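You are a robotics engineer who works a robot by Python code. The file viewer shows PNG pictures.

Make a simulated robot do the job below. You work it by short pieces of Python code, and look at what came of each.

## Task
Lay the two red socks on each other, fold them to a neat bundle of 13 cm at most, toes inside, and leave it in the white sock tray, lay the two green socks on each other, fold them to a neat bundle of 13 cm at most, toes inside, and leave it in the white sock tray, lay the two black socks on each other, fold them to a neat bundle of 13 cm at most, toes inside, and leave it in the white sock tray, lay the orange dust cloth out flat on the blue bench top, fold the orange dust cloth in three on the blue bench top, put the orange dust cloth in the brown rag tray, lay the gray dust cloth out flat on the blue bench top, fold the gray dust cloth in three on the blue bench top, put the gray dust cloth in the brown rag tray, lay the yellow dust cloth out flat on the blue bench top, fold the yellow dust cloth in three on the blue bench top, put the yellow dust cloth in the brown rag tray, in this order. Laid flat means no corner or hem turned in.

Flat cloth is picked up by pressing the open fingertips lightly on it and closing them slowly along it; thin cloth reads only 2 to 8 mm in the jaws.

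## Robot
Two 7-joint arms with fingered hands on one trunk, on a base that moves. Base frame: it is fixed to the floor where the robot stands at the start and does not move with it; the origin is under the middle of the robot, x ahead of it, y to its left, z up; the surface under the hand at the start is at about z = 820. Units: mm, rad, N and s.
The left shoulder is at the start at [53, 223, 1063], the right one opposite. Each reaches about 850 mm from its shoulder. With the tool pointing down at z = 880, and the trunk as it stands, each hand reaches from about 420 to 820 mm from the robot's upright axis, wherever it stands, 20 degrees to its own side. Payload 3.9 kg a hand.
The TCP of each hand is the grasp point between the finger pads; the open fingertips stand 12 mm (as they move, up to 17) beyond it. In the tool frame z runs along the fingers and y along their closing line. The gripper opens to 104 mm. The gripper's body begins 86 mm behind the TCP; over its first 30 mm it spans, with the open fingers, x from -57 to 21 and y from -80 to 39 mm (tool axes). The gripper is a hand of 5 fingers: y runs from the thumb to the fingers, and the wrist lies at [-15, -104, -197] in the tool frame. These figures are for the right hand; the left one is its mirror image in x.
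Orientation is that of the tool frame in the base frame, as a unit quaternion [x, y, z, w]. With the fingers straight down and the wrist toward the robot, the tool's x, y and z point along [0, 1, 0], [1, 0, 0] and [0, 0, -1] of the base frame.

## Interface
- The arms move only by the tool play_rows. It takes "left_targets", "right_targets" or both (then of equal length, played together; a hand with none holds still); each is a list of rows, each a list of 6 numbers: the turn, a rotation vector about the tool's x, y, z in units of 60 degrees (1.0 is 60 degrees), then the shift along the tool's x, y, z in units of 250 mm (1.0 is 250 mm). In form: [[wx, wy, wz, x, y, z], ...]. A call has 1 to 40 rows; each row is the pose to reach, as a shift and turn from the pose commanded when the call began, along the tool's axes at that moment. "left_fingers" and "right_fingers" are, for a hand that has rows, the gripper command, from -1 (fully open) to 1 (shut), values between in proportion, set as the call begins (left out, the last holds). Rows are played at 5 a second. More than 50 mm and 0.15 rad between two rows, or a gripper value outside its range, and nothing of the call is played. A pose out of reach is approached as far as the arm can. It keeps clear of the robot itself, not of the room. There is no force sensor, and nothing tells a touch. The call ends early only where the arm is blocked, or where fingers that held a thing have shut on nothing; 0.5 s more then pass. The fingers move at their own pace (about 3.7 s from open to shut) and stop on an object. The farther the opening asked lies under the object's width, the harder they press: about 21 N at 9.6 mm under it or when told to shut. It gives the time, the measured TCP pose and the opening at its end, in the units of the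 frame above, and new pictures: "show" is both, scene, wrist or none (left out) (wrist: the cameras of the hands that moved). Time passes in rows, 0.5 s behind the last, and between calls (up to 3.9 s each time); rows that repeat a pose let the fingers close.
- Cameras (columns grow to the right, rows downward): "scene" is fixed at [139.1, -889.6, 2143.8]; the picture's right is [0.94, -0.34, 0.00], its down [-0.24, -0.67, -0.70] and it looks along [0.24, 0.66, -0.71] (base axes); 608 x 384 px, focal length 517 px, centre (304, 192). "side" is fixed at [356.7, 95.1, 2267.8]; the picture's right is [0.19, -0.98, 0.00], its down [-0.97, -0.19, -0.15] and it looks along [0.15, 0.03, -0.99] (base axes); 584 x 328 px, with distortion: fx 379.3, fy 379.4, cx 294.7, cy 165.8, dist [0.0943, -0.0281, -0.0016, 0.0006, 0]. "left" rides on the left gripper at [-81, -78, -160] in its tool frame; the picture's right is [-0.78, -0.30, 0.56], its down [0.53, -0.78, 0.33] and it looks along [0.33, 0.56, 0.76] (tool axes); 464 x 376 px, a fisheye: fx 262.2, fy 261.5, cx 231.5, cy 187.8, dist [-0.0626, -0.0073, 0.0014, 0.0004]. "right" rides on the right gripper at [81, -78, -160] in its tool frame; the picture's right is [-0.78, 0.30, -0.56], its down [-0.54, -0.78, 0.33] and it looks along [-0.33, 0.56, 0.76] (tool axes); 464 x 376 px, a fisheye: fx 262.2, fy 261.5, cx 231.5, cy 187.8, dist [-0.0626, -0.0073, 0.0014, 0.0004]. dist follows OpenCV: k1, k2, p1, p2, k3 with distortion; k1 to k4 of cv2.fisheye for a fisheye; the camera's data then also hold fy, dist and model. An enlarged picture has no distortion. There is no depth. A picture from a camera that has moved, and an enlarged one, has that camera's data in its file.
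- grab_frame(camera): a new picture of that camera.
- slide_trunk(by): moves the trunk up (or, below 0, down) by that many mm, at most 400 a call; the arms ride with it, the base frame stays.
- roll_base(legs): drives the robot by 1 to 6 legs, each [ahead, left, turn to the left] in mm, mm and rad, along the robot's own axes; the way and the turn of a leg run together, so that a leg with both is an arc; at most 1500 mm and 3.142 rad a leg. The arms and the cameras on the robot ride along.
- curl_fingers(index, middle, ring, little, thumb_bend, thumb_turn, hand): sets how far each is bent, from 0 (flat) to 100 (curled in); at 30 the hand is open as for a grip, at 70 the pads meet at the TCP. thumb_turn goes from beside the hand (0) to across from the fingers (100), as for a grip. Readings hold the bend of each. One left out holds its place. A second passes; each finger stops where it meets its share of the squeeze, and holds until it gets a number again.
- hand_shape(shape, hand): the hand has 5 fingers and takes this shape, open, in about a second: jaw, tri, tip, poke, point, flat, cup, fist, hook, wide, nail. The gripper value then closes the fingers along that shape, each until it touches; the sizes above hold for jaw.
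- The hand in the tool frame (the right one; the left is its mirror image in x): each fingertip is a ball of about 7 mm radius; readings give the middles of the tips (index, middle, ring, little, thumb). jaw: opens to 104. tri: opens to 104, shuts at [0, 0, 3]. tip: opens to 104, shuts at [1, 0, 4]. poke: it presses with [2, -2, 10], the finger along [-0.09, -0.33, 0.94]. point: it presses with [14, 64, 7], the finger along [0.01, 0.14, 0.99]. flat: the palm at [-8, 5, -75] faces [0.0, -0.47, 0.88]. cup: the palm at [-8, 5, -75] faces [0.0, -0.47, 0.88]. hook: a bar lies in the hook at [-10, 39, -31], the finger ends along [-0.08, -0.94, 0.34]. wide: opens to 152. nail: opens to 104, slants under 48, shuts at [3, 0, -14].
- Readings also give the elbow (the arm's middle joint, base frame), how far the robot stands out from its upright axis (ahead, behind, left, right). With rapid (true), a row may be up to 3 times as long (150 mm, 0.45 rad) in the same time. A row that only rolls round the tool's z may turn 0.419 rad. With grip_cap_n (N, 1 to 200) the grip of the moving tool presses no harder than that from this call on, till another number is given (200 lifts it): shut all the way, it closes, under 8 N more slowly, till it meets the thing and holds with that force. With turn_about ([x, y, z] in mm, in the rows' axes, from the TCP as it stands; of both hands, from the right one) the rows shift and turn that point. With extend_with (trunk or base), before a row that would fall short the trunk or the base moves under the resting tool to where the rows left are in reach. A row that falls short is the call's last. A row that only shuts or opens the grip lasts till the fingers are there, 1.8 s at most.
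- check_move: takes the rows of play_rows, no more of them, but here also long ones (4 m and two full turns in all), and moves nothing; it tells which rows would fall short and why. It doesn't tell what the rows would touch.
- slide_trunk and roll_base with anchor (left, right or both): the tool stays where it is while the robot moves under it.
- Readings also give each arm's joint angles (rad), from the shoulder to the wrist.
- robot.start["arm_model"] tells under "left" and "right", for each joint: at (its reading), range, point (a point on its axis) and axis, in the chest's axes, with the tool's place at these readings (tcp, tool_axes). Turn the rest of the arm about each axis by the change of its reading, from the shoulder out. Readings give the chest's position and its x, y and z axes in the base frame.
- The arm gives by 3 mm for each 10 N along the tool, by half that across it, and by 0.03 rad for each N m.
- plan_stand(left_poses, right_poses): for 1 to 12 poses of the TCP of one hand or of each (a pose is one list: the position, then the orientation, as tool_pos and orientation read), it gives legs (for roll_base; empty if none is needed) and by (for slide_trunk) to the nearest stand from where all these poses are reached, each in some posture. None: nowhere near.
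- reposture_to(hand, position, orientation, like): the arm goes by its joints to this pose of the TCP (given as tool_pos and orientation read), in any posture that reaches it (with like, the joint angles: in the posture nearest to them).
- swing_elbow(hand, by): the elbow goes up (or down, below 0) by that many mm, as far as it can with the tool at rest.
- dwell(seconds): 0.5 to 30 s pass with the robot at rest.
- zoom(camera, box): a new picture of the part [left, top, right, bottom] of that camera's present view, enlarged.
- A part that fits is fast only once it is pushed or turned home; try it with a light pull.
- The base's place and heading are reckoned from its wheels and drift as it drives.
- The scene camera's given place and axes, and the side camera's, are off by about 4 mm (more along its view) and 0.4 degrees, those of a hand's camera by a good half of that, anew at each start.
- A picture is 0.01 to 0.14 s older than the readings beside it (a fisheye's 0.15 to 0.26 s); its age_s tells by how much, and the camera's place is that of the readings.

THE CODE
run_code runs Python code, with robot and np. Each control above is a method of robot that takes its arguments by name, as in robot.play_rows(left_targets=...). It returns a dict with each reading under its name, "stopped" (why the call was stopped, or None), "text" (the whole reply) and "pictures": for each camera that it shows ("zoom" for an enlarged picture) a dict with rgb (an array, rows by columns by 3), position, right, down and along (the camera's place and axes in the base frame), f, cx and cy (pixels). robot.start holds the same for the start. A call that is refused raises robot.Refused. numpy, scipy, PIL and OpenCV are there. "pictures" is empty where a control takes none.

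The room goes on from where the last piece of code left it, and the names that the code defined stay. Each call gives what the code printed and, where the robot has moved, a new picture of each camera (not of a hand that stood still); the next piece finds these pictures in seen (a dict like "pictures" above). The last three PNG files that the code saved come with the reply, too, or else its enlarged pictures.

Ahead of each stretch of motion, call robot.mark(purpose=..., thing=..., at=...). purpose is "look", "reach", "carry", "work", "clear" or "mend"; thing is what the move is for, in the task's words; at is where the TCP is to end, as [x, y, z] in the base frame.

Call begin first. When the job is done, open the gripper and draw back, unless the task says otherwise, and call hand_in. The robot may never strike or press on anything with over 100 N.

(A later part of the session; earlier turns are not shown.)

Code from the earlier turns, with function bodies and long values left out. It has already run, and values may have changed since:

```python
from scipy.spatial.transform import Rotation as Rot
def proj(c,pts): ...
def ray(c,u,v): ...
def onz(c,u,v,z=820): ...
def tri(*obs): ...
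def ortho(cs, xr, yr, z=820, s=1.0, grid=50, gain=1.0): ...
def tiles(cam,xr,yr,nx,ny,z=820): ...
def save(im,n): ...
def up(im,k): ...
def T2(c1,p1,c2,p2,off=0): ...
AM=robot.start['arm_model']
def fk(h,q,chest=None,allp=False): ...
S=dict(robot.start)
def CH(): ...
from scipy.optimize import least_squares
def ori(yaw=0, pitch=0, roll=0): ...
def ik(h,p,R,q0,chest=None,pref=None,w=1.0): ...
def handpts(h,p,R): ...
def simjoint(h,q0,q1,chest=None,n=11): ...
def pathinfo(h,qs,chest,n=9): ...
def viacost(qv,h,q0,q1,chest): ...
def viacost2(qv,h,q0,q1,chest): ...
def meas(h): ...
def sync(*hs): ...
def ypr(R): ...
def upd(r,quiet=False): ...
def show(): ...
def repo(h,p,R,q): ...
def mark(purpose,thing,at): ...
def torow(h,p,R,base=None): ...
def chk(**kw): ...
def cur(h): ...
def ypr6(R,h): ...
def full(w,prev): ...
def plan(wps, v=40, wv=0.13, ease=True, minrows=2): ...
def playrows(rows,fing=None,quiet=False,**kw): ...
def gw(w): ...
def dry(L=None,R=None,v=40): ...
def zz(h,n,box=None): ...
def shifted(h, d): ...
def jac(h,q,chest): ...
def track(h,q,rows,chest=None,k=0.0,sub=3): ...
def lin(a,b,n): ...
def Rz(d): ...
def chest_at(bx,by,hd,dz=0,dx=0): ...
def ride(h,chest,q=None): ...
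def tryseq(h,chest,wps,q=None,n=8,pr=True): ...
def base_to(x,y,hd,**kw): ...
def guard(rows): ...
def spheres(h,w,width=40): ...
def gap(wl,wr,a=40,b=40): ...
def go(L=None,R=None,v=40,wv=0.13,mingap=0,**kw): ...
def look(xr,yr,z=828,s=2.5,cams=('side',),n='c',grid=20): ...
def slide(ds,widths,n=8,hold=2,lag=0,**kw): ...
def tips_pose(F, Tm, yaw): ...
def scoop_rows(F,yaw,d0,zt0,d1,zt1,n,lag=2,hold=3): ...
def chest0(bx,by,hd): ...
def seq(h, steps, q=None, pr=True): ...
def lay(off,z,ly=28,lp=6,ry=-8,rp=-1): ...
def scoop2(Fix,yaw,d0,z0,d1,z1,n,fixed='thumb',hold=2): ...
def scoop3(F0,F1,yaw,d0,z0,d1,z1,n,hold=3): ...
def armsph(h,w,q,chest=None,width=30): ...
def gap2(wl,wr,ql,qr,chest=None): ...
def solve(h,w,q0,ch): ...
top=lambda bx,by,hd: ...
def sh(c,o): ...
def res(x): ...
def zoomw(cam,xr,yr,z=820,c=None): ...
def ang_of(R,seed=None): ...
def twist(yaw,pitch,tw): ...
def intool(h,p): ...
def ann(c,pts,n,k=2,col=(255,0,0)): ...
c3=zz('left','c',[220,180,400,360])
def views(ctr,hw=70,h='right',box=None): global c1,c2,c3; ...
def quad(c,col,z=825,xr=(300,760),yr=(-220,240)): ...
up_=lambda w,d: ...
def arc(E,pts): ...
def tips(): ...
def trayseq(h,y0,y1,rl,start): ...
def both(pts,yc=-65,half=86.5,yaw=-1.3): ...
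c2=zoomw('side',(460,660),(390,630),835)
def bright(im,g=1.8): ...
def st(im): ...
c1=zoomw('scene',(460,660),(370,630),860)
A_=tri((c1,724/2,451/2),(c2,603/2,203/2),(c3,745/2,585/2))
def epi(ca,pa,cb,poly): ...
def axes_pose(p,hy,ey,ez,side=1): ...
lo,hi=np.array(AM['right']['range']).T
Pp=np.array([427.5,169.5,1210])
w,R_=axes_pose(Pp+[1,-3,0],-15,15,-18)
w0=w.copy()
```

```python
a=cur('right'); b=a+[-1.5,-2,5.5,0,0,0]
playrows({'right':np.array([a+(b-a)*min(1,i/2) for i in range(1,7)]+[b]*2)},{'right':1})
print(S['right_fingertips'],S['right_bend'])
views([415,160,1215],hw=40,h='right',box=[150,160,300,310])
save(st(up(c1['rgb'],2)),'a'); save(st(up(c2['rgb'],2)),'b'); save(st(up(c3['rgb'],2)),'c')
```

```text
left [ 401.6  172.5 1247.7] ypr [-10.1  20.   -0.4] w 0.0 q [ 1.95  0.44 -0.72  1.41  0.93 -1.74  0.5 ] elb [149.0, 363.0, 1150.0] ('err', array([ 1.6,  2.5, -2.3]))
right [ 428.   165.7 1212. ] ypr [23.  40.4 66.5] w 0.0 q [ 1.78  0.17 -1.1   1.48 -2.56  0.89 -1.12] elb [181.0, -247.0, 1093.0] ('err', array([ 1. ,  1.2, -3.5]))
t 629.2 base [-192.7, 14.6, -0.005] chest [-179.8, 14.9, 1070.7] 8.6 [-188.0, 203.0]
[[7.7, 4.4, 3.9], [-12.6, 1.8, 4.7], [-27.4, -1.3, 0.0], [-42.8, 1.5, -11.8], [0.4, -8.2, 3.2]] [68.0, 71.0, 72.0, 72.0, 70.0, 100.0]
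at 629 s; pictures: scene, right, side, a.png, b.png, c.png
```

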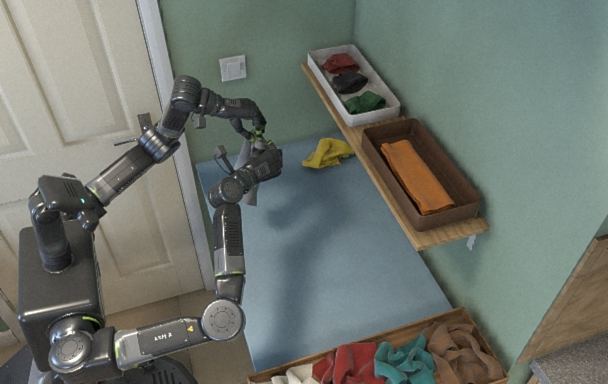

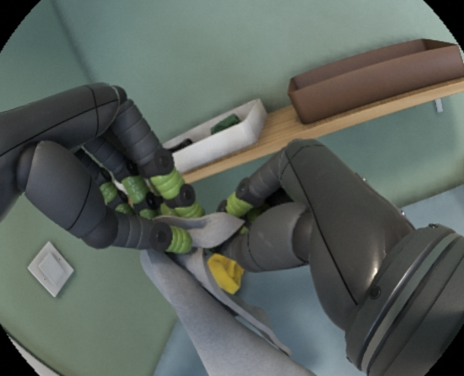

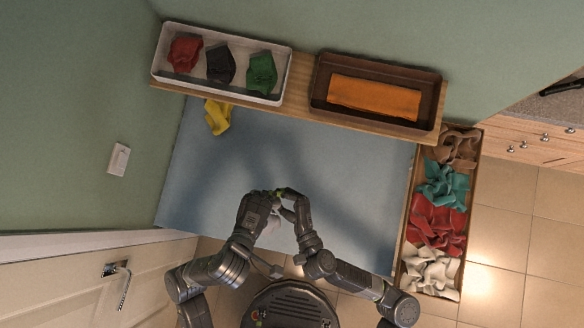

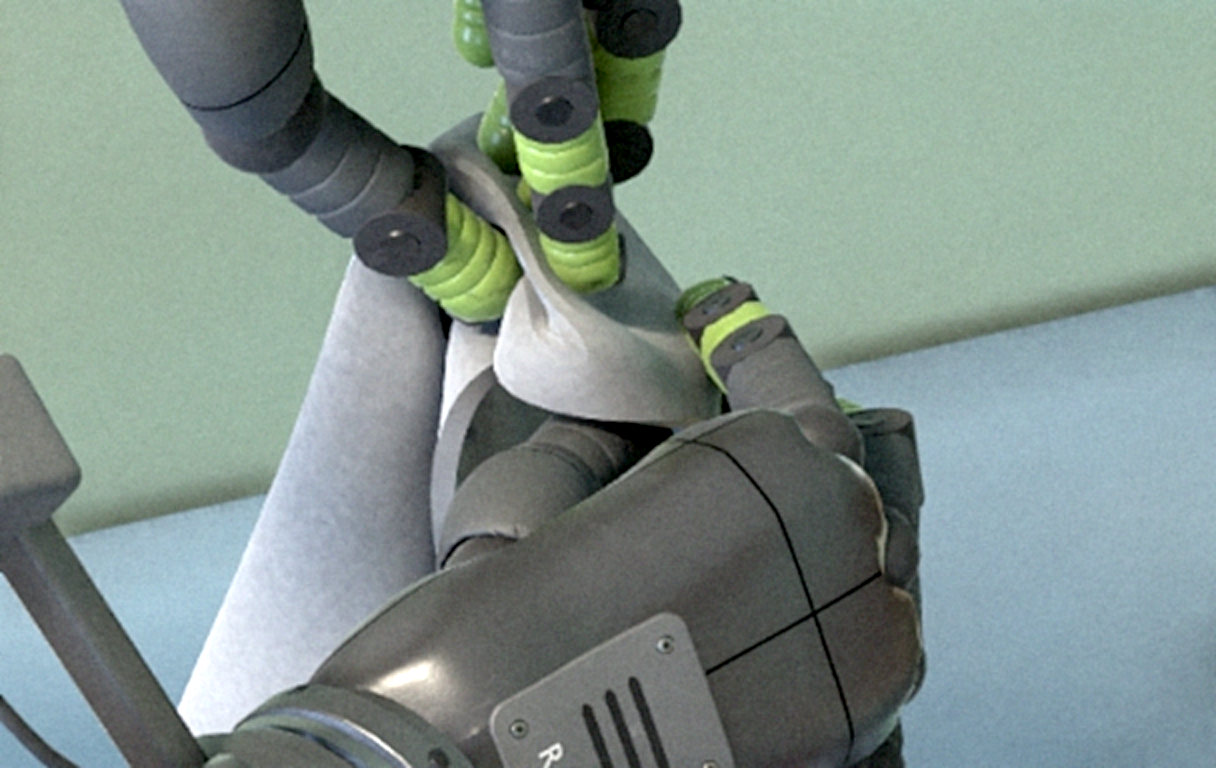

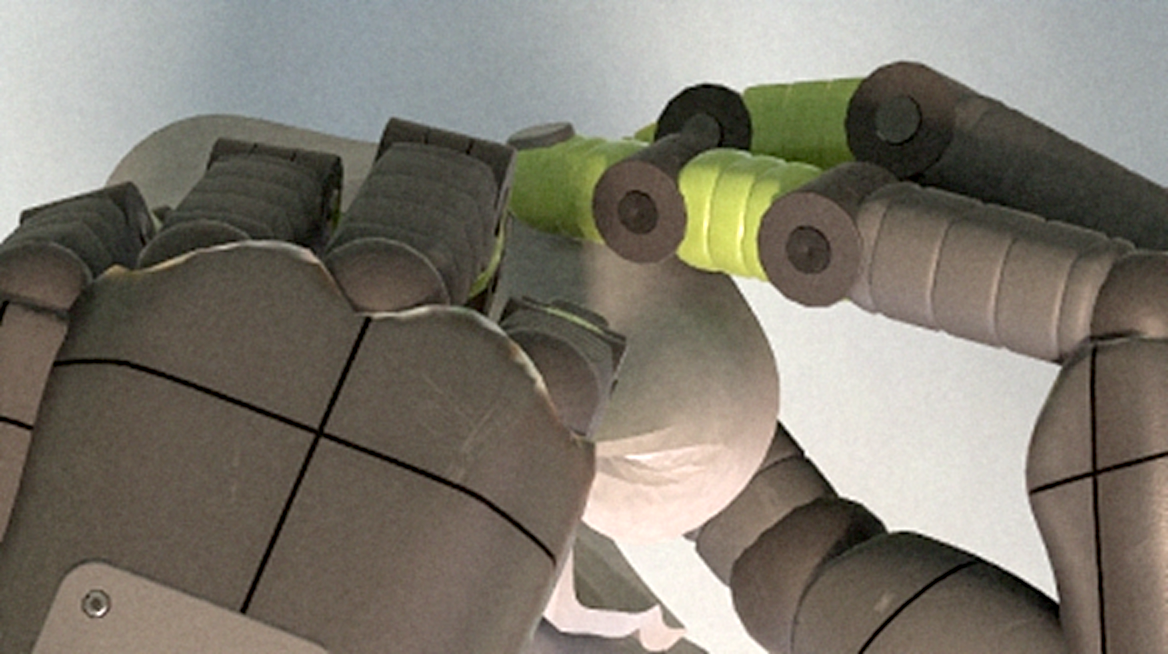

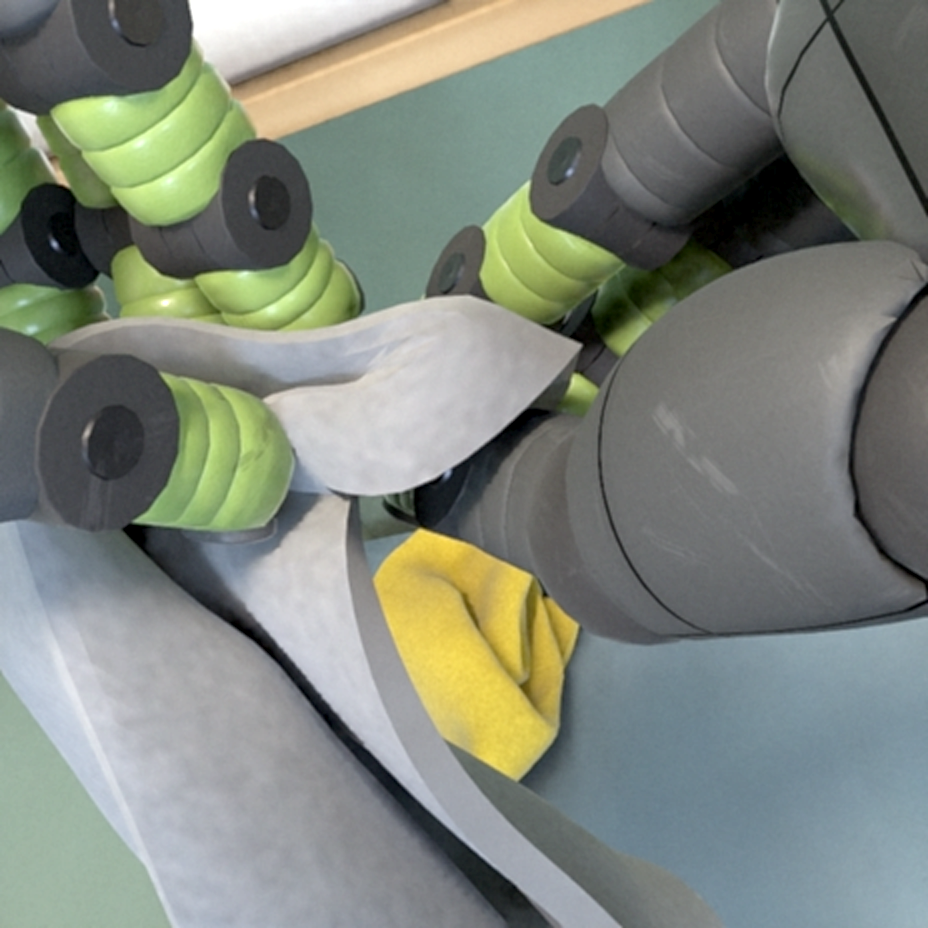

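```python
mark('clear','gray dust cloth',[370,300,1200])
go(L=[[399,178,1256,-10,20,0],[392,205,1280,-10,18,0]],v=[3,9],wl=28,mingap=5,quiet=True)
mark('carry','gray dust cloth',[395,-50,1275])
L=[[380,270,1270,-5,12,-8],[370,290,1210,0,6,-20],[360,260,1140,5,2,-35]]
R=[[420,120,1235,15,30,45],[405,30,1262,6,20,18],[395,-50,1275,0,14,-8]]
tryseq('left',CH(),L); tryseq('right',CH(),R)
go(L=L,R=R,v=20,wv=0.09,wl=26,hold=2,mingap=10)
r=robot.dwell(seconds=3); upd(r,True)
views([395,-40,1100],hw=100,h='right',box=[50,140,290,376])
```

```text
left [ 380.  270. 1270.   -5.   12.   -8.] q [ 2.03  0.55 -0.63  1.22  1.04 -1.87  0.42] elb [ 127.  397. 1167.] ymax 397.0 zmin 1167.0 wr [ 241.  321. 1437.] err 0
  left [ 370.  290. 1210.    0.    6.  -20.] q [ 1.82  0.67 -0.51  1.37  1.15 -1.88  0.61] elb [ 121.  430. 1110.] ymax 430.0 zmin 1110.0 wr [ 245.  367. 1379.] err 0
  left [ 360.  260. 1140.    5.    2.  -35.] q [ 1.49  0.74 -0.35  1.63  1.24 -1.75  0.9 ] elb [ 106.  450. 1028.] ymax 450.0 zmin 1028.0 wr [ 238.  373. 1290.] err 0
  right [ 420.  120. 1235.   15.   30.   45.] q [ 2.    0.23 -1.17  1.4  -2.18  1.04 -1.57] elb [ 166. -268. 1162.] ymax -253.0 zmin 1101.0 wr [ 262.  -20. 1308.] err 0
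  right [ 405.   30. 1262.    6.   20.   18.] q [ 2.24  0.24 -1.23  1.23 -1.92  1.39 -2.05] elb [ 135. -272. 1230.] ymax -271.0 zmin 1171.0 wr [ 247.  -48. 1400.] err 0
  right [ 395.  -50. 1275.    0.   14.   -8.] q [ 2.39  0.18 -1.36  1.04 -1.91  1.66 -2.42] elb [ 111. -252. 1270.] ymax -252.0 zmin 1235.0 wr [ 246.  -42. 1442.] err 0
left [ 360.5  259.8 1138.4] ypr [  5.3   1.7 -35.1] w 26.7 q [ 1.58  0.85 -0.55  1.63  1.37 -1.62  0.95] elb [84.0, 475.0, 1051.0] ('err', array([ 0.5, -0.2, -1.6]))
right [ 396.1  -48.8 1272.7] ypr [ 0.3 13.9 -8. ] w 0.0 q [ 2.4   0.19 -1.38  1.04 -1.88  1.65 -2.43] elb [108.0, -252.9, 1271.0] ('err', array([ 1.1,  1.2, -2.3]))
t 637.6 base [-192.7, 14.6, -0.005] chest [-179.9, 15.4, 1069.4] 8.7 [-188.0, 203.0]
at 641 s; pictures: scene, right, left, side, a.png, b.png, c.png
```

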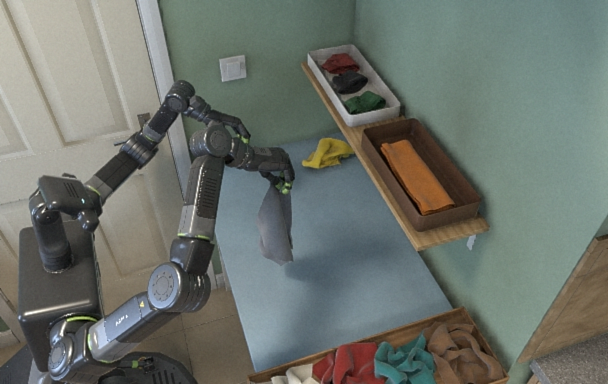

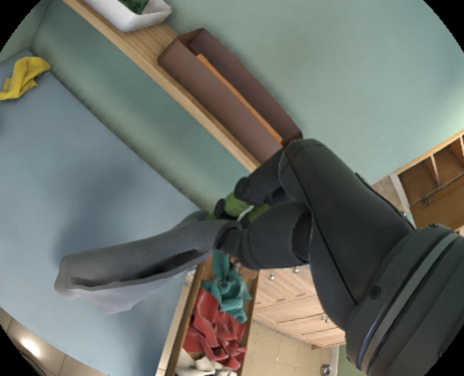

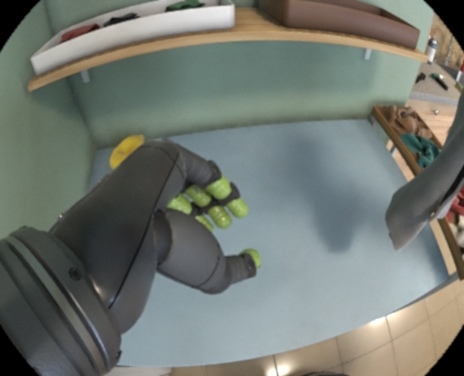

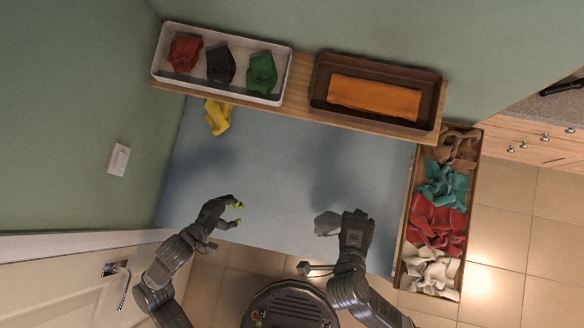

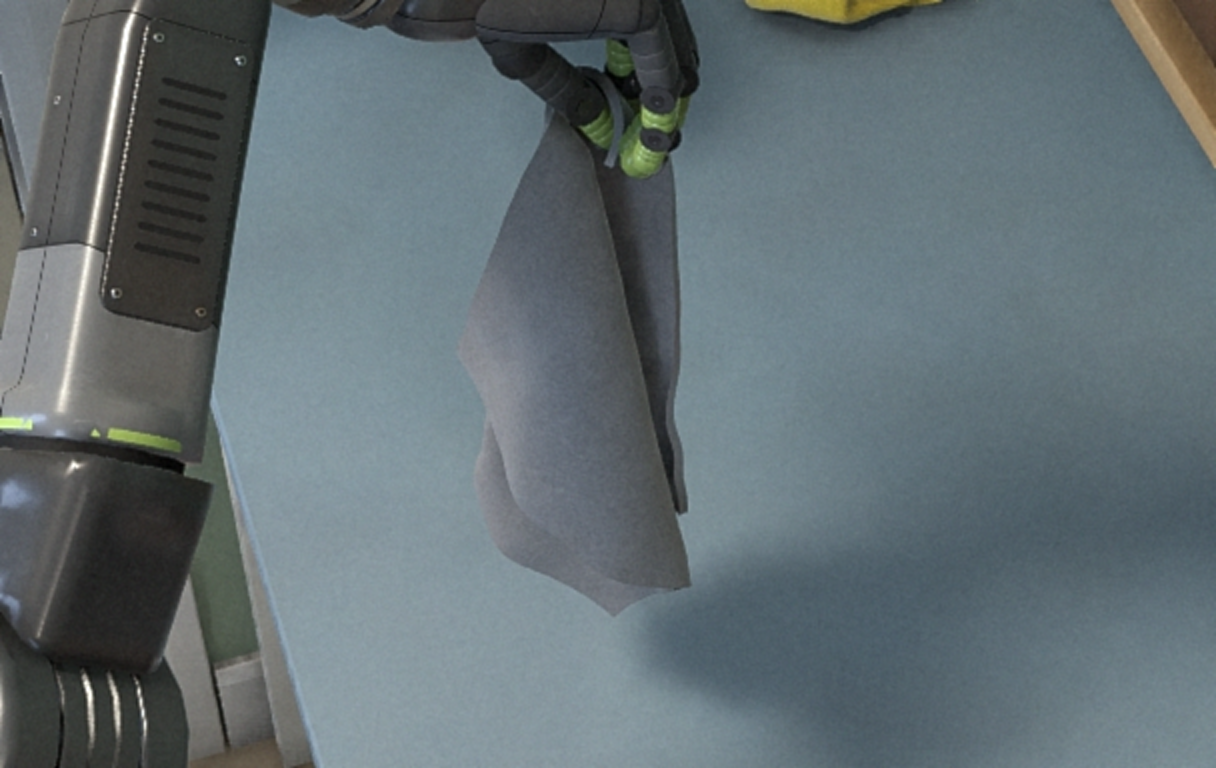

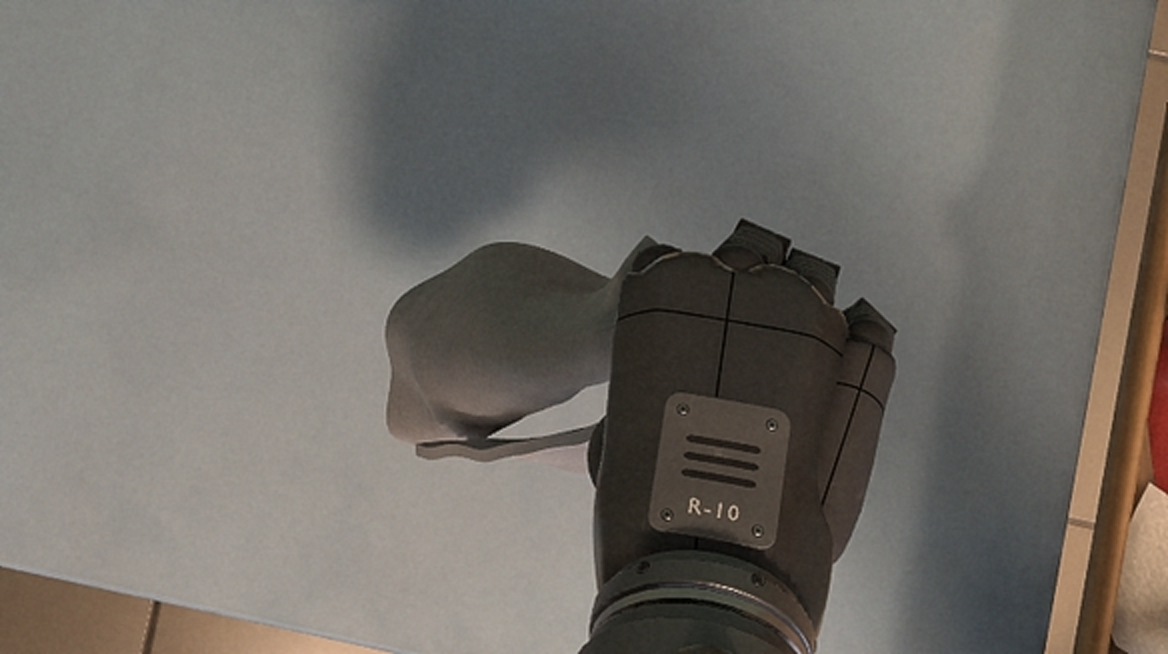

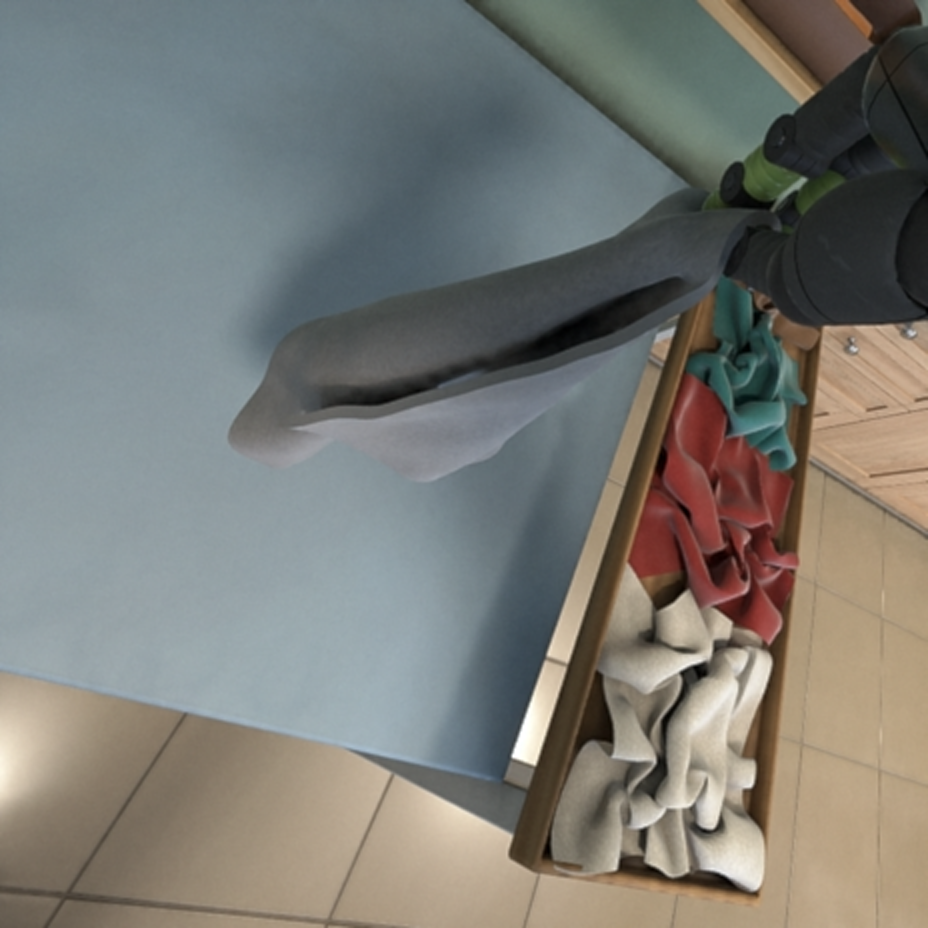

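```python
show()
print('B',T2(c1,(460,350),c2,(417,452)),T2(c1,(460,350),c3,(293,428)),T2(c2,(417,452),c3,(293,428)))
print('D',T2(c1,(683,513),c2,(647,238)))
print('C',[onz(c1,615/2,615/2,z).round() for z in (960,930,900)])
views([375,0,1050],hw=55,h='right',box=[90,220,210,340])
save(st(up(c1['rgb'],2)),'a'); save(st(up(c2['rgb'],2)),'b'); save(st(up(c3['rgb'],2)),'c')
```

```text
left [ 360.4  260.  1138.3] ypr [  5.3   1.7 -35.1] w 26.7 q [ 1.58  0.85 -0.55  1.63  1.37 -1.62  0.95] elb [84.0, 475.0, 1051.0] ('err', array([ 0.4,  0. , -1.7]))
right [ 396.1  -48.7 1272.7] ypr [ 0.3 13.9 -8. ] w 0.0 q [ 2.4   0.19 -1.38  1.04 -1.88  1.65 -2.43] elb [108.0, -252.9, 1271.0] ('err', array([ 1.1,  1.3, -2.3]))
t 640.7 base [-192.7, 14.6, -0.005] chest [-179.9, 15.4, 1069.4] 8.7 [-188.0, 203.0]
B (array([ 341.8,   12.2, 1091. ]), [0.7, 0.7]) (array([ 340.6,   12.6, 1090.1]), [2.0, 2.0]) (array([ 340.9,   11.3, 1078. ]), [0.2, 0.2])
D (array([ 429. ,  -62.4, 1028.2]), [8.3, 8.3])
C [array([388., -56., 960.]), array([394., -34., 930.]), array([400., -13., 900.])]
at 641 s; pictures: a.png, b.png, c.png
```

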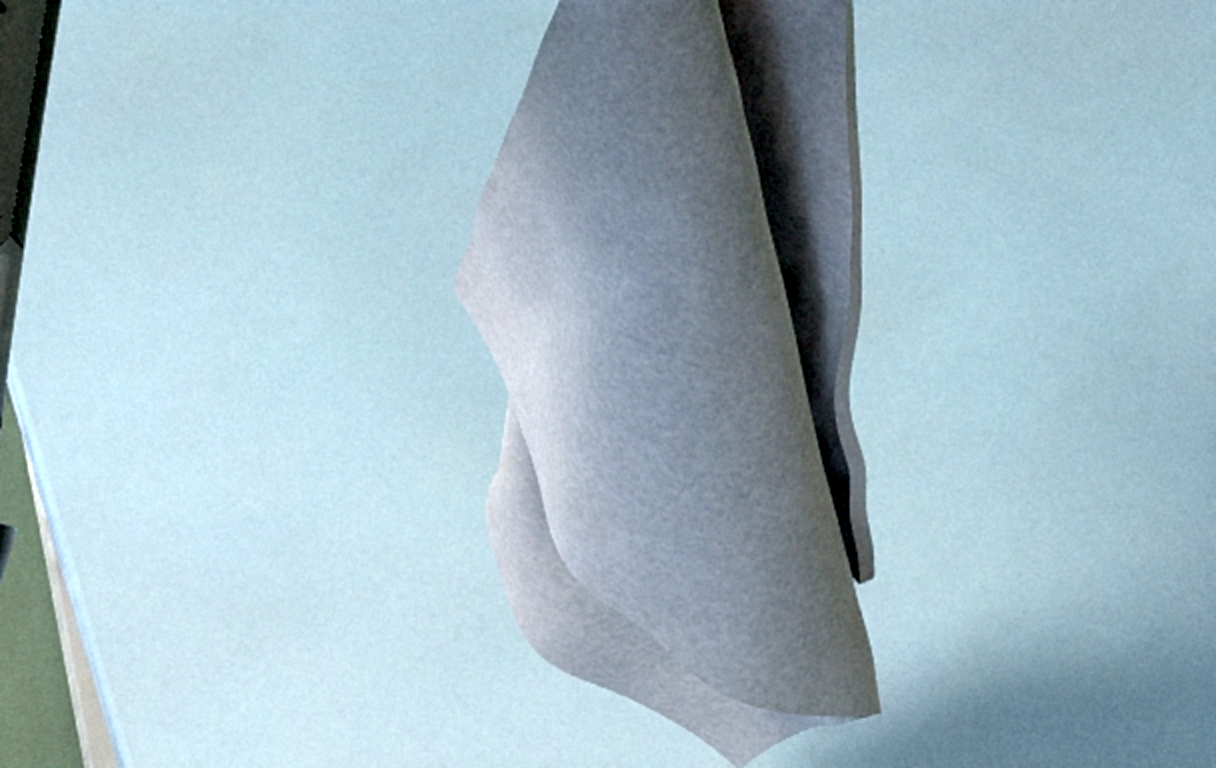

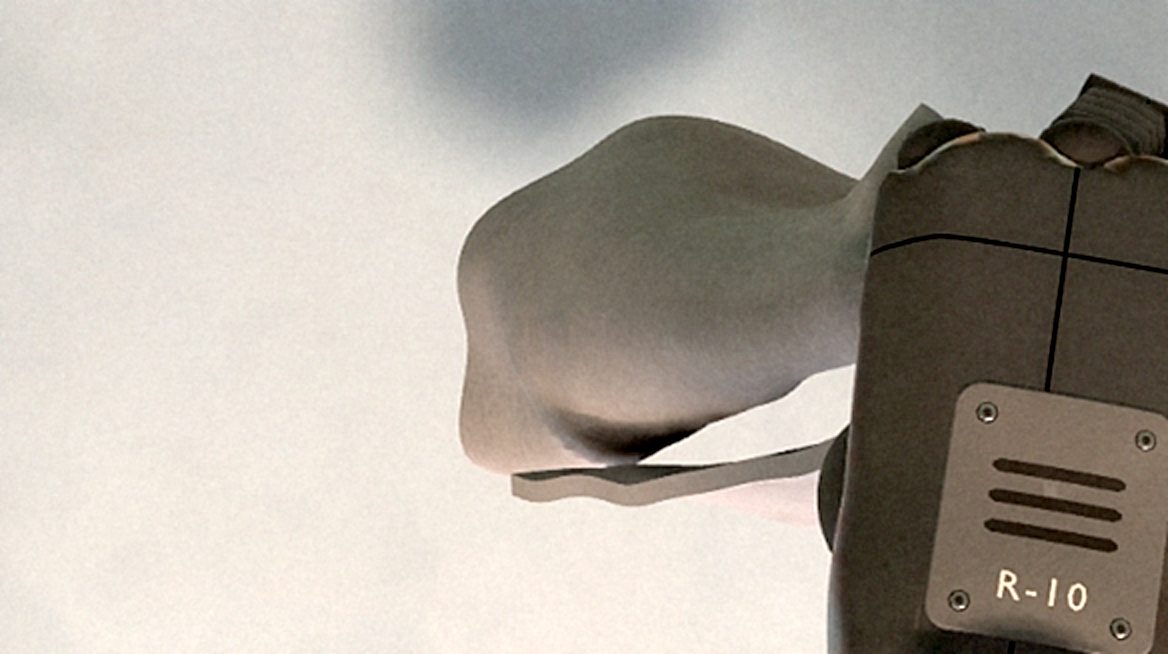

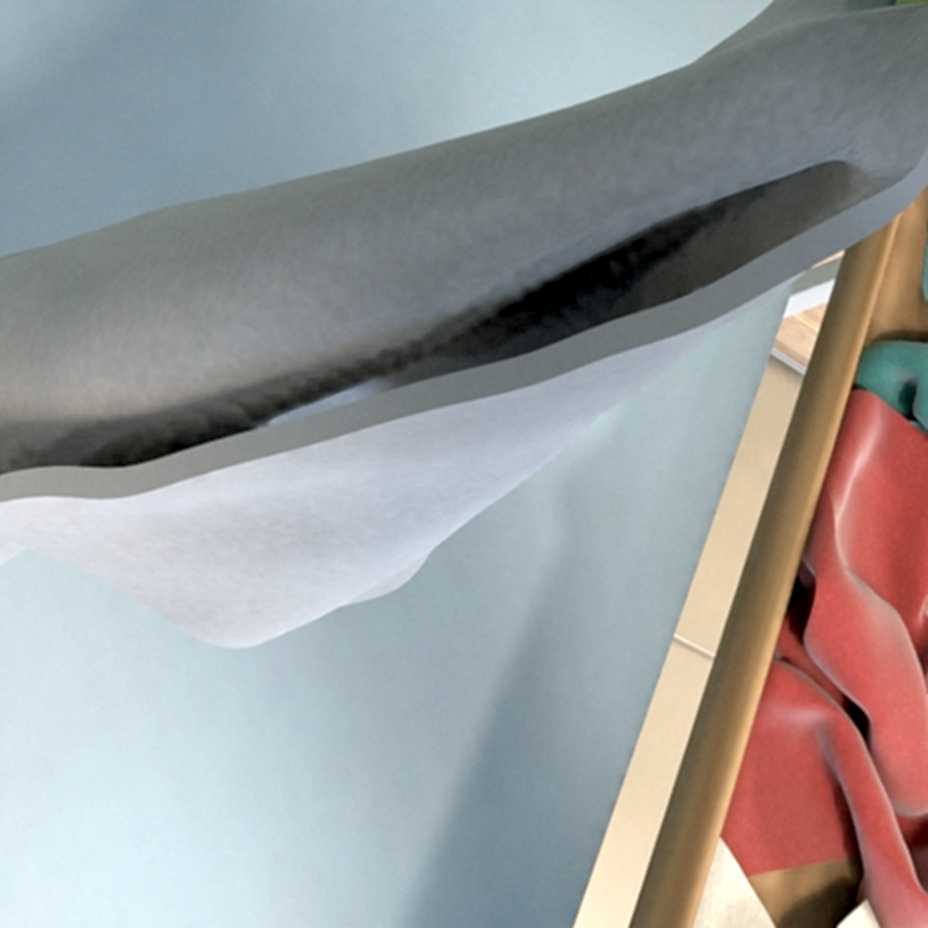

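```python
Rl=ori(11,0,-62); Pp=np.array([345,-9,1093.])-3.5*Rl[:,2]-7*Rl[:,1]+[0,0,1.5]
w=np.r_[Pp,11,0,-62]; w0=np.r_[Pp-75*Rl[:,2]-[0,0,8],11,0,-60]; print(w.round(1),w0.round(1))
tryseq('left',CH(),[w0,w])
mark('reach','gray dust cloth',w[:3].round().tolist())
go(L=[w0],v=28,hold=2,mingap=20)
views([360,10,1080],hw=50,h='left',box=[200,150,390,340])
save(st(up(c1['rgb'],2)),'a'); save(st(up(c2['rgb'],2)),'b'); save(st(up(c3['rgb'],2)),'c')
```

```text
[ 337.5   -7.3 1096.1   11.     0.   -62. ] [ 324.9   57.7 1123.4   11.     0.   -60. ]
  left [ 325.   58. 1123.   11.    0.  -60.] q [ 1.39  0.6  -0.6   2.06  1.03 -1.37  1.71] elb [127. 412. 989.] ymax 471.0 zmin 989.0 wr [ 188.  213. 1209.] err 0
  left [ 338.   -7. 1096.   11.    0.  -62.] q [ 1.36  0.45 -0.72  2.02  0.83 -1.32  1.8 ] elb [146. 367. 971.] ymax 407.0 zmin 971.0 wr [ 200.  151. 1176.] err 0
left [ 326.1   57.5 1121.9] ypr [ 11.2   0.  -59.8] w 26.7 q [ 1.38  0.6  -0.61  2.06  1.02 -1.38  1.71] elb [125.0, 411.0, 991.0] ('err', array([ 1.2, -0.2, -1.5]))
right [ 396.4  -49.  1272.4] ypr [ 0.3 13.9 -8. ] w 0.0 q [ 2.39  0.19 -1.38  1.05 -1.88  1.65 -2.42] elb [108.0, -254.0, 1272.0] ('err', array([ 1.4,  1. , -2.6]))
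t 643.2 base [-192.7, 14.6, -0.005] chest [-180.4, 14.8, 1071.2] 8.6 [-188.0, 203.0]
at 643 s; pictures: scene, left, side, a.png, b.png, c.png
```

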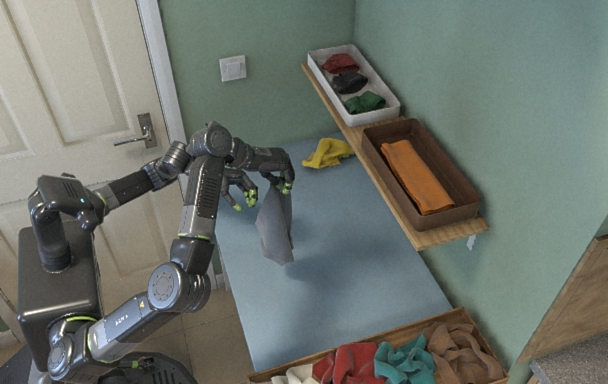

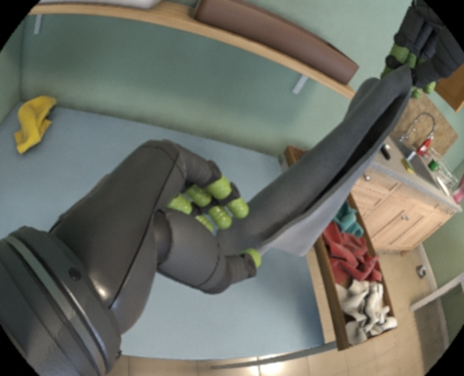

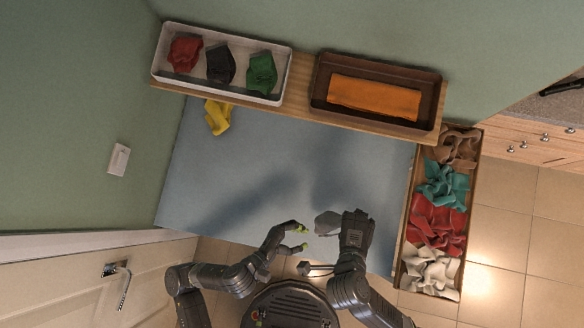

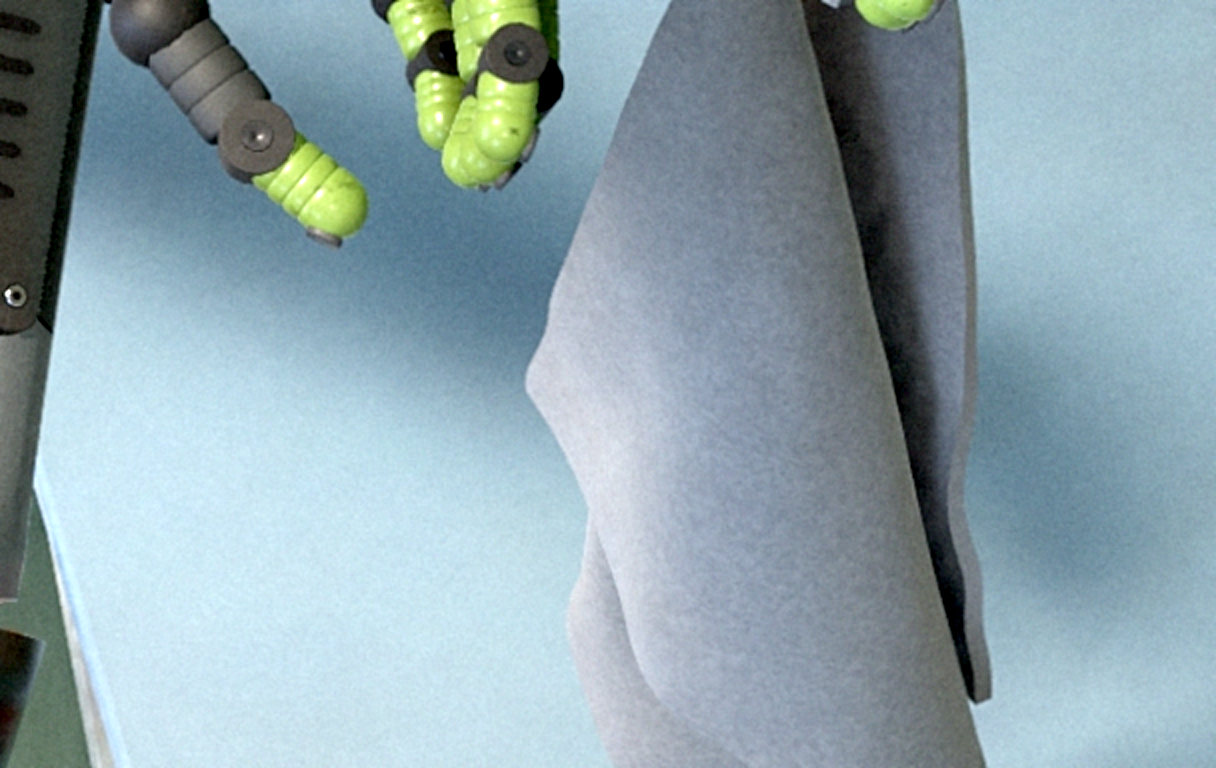

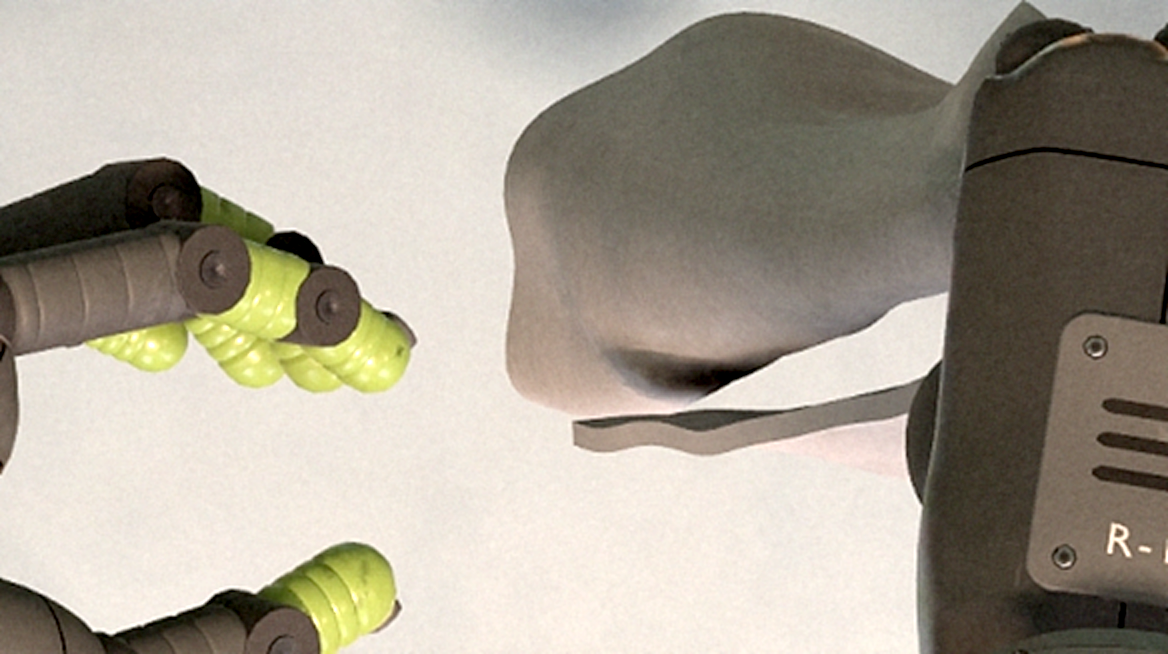

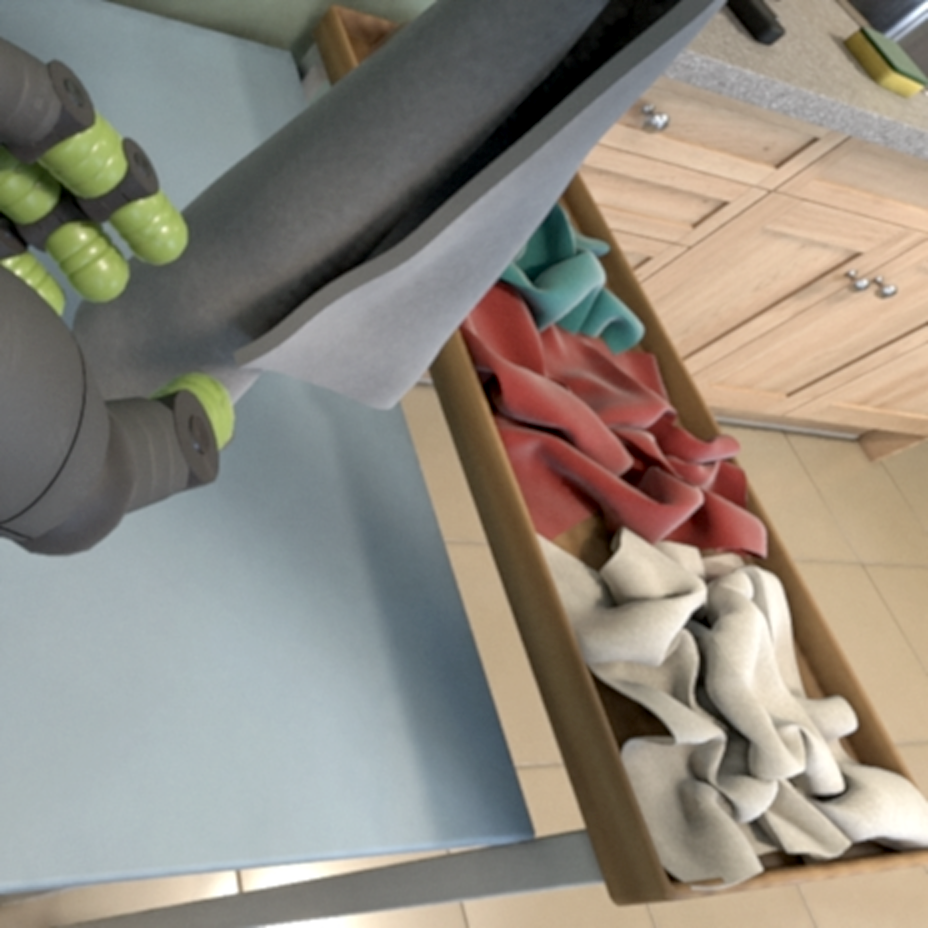

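```python
print(tri((c1,526/2,380/2),(c2,574/2,440/2),(c3,240/2,360/2)))
print(T2(c2,(574,435),c3,(238,357)),T2(c1,(526,380),c3,(241,362)))
print('hem',epi(c3,(330,292),c2,[(574,435),(640,430),(700,442),(800,422),(915,395)]))
print('low hem',epi(c3,(300,380),c1,[(526,380),(585,500),(600,540)]))
print('body shadow',epi(c2,(690,380),c3,[(240,330),(330,270),(420,210),(520,120)]))
tips(); print(onz(c2,378/2,357/2,1124).round(),onz(c2,355/2,580/2,1120).round())
```

```text
(array([ 340.2,   10.9, 1088.4]), [1.2, 0.9, 1.2])
(array([ 341.3,   10.1, 1085.6]), [0.2, 0.2]) (array([ 339.9,   11.4, 1088.3]), [1.4, 1.4])
hem (array([ 3.4480e+02, -1.1000e+00,  1.1155e+03]), [0.0, 0.0], array([649., 432.]))
low hem (array([ 346.6,  -21.5, 1068.3]), [0.5, 0.5], array([600., 540.]))
body shadow (array([ 355.2,   -7.1, 1109.4]), [0.1, 0.1], array([326., 273.]))
left [[346.9, 54.6, 1125.4], [345.9, 63.9, 1110.6], [344.4, 74.2, 1099.2], [342.7, 92.9, 1091.5], [306.3, 50.9, 1121.0]]
right [[403.3, -39.8, 1268.0], [399.4, -62.3, 1270.1], [395.3, -76.2, 1275.9], [395.3, -89.8, 1290.0], [393.1, -49.0, 1269.2]]
[ 349.   49. 1124.] [ 309.   46. 1120.]
at 643 s; pictures: none, as the robot has not moved
```

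```python
Pp=np.array([345,-10.5,1094.])-3.5*Rl[:,2]-9*Rl[:,1]+[-1,0,1.5]
go(L=[[*(Pp-30*Rl[:,2]+1.5*Rl[:,1]),11,0,-61],[*Pp,11,0,-62]],v=[12,7],hold=2,mingap=20)
tips()
views([355,0,1085],hw=45,h='left',box=[170,160,330,320])
save(st(up(c1['rgb'],2)),'a'); save(st(up(c2['rgb'],2)),'b'); save(st(up(c3['rgb'],2)),'c')
```

```text
left [ 335.6   -9.1 1095.8] ypr [ 11.    0.  -62.1] w 26.7 q [ 1.35  0.44 -0.72  2.03  0.82 -1.33  1.8 ] elb [144.0, 365.0, 970.0] ('err', array([ 1. ,  0.1, -1.3]))
right [ 396.1  -49.5 1272.6] ypr [ 0.3 13.9 -8. ] w 0.0 q [ 2.39  0.19 -1.38  1.05 -1.88  1.65 -2.42] elb [108.0, -254.0, 1272.0] ('err', array([ 1.1,  0.5, -2.4]))
t 646.2 base [-192.7, 14.6, -0.005] chest [-180.5, 14.3, 1071.2] 8.6 [-188.0, 203.0]
left [[356.3, -12.0, 1099.6], [355.5, -3.2, 1084.4], [354.2, 6.6, 1072.6], [352.6, 25.0, 1064.2], [315.8, -15.6, 1095.0]]
right [[403.0, -40.3, 1268.2], [399.1, -62.8, 1270.3], [395.0, -76.7, 1276.1], [395.0, -90.3, 1290.2], [392.8, -49.5, 1269.4]]
at 647 s; pictures: scene, left, side, a.png, b.png, c.png
```

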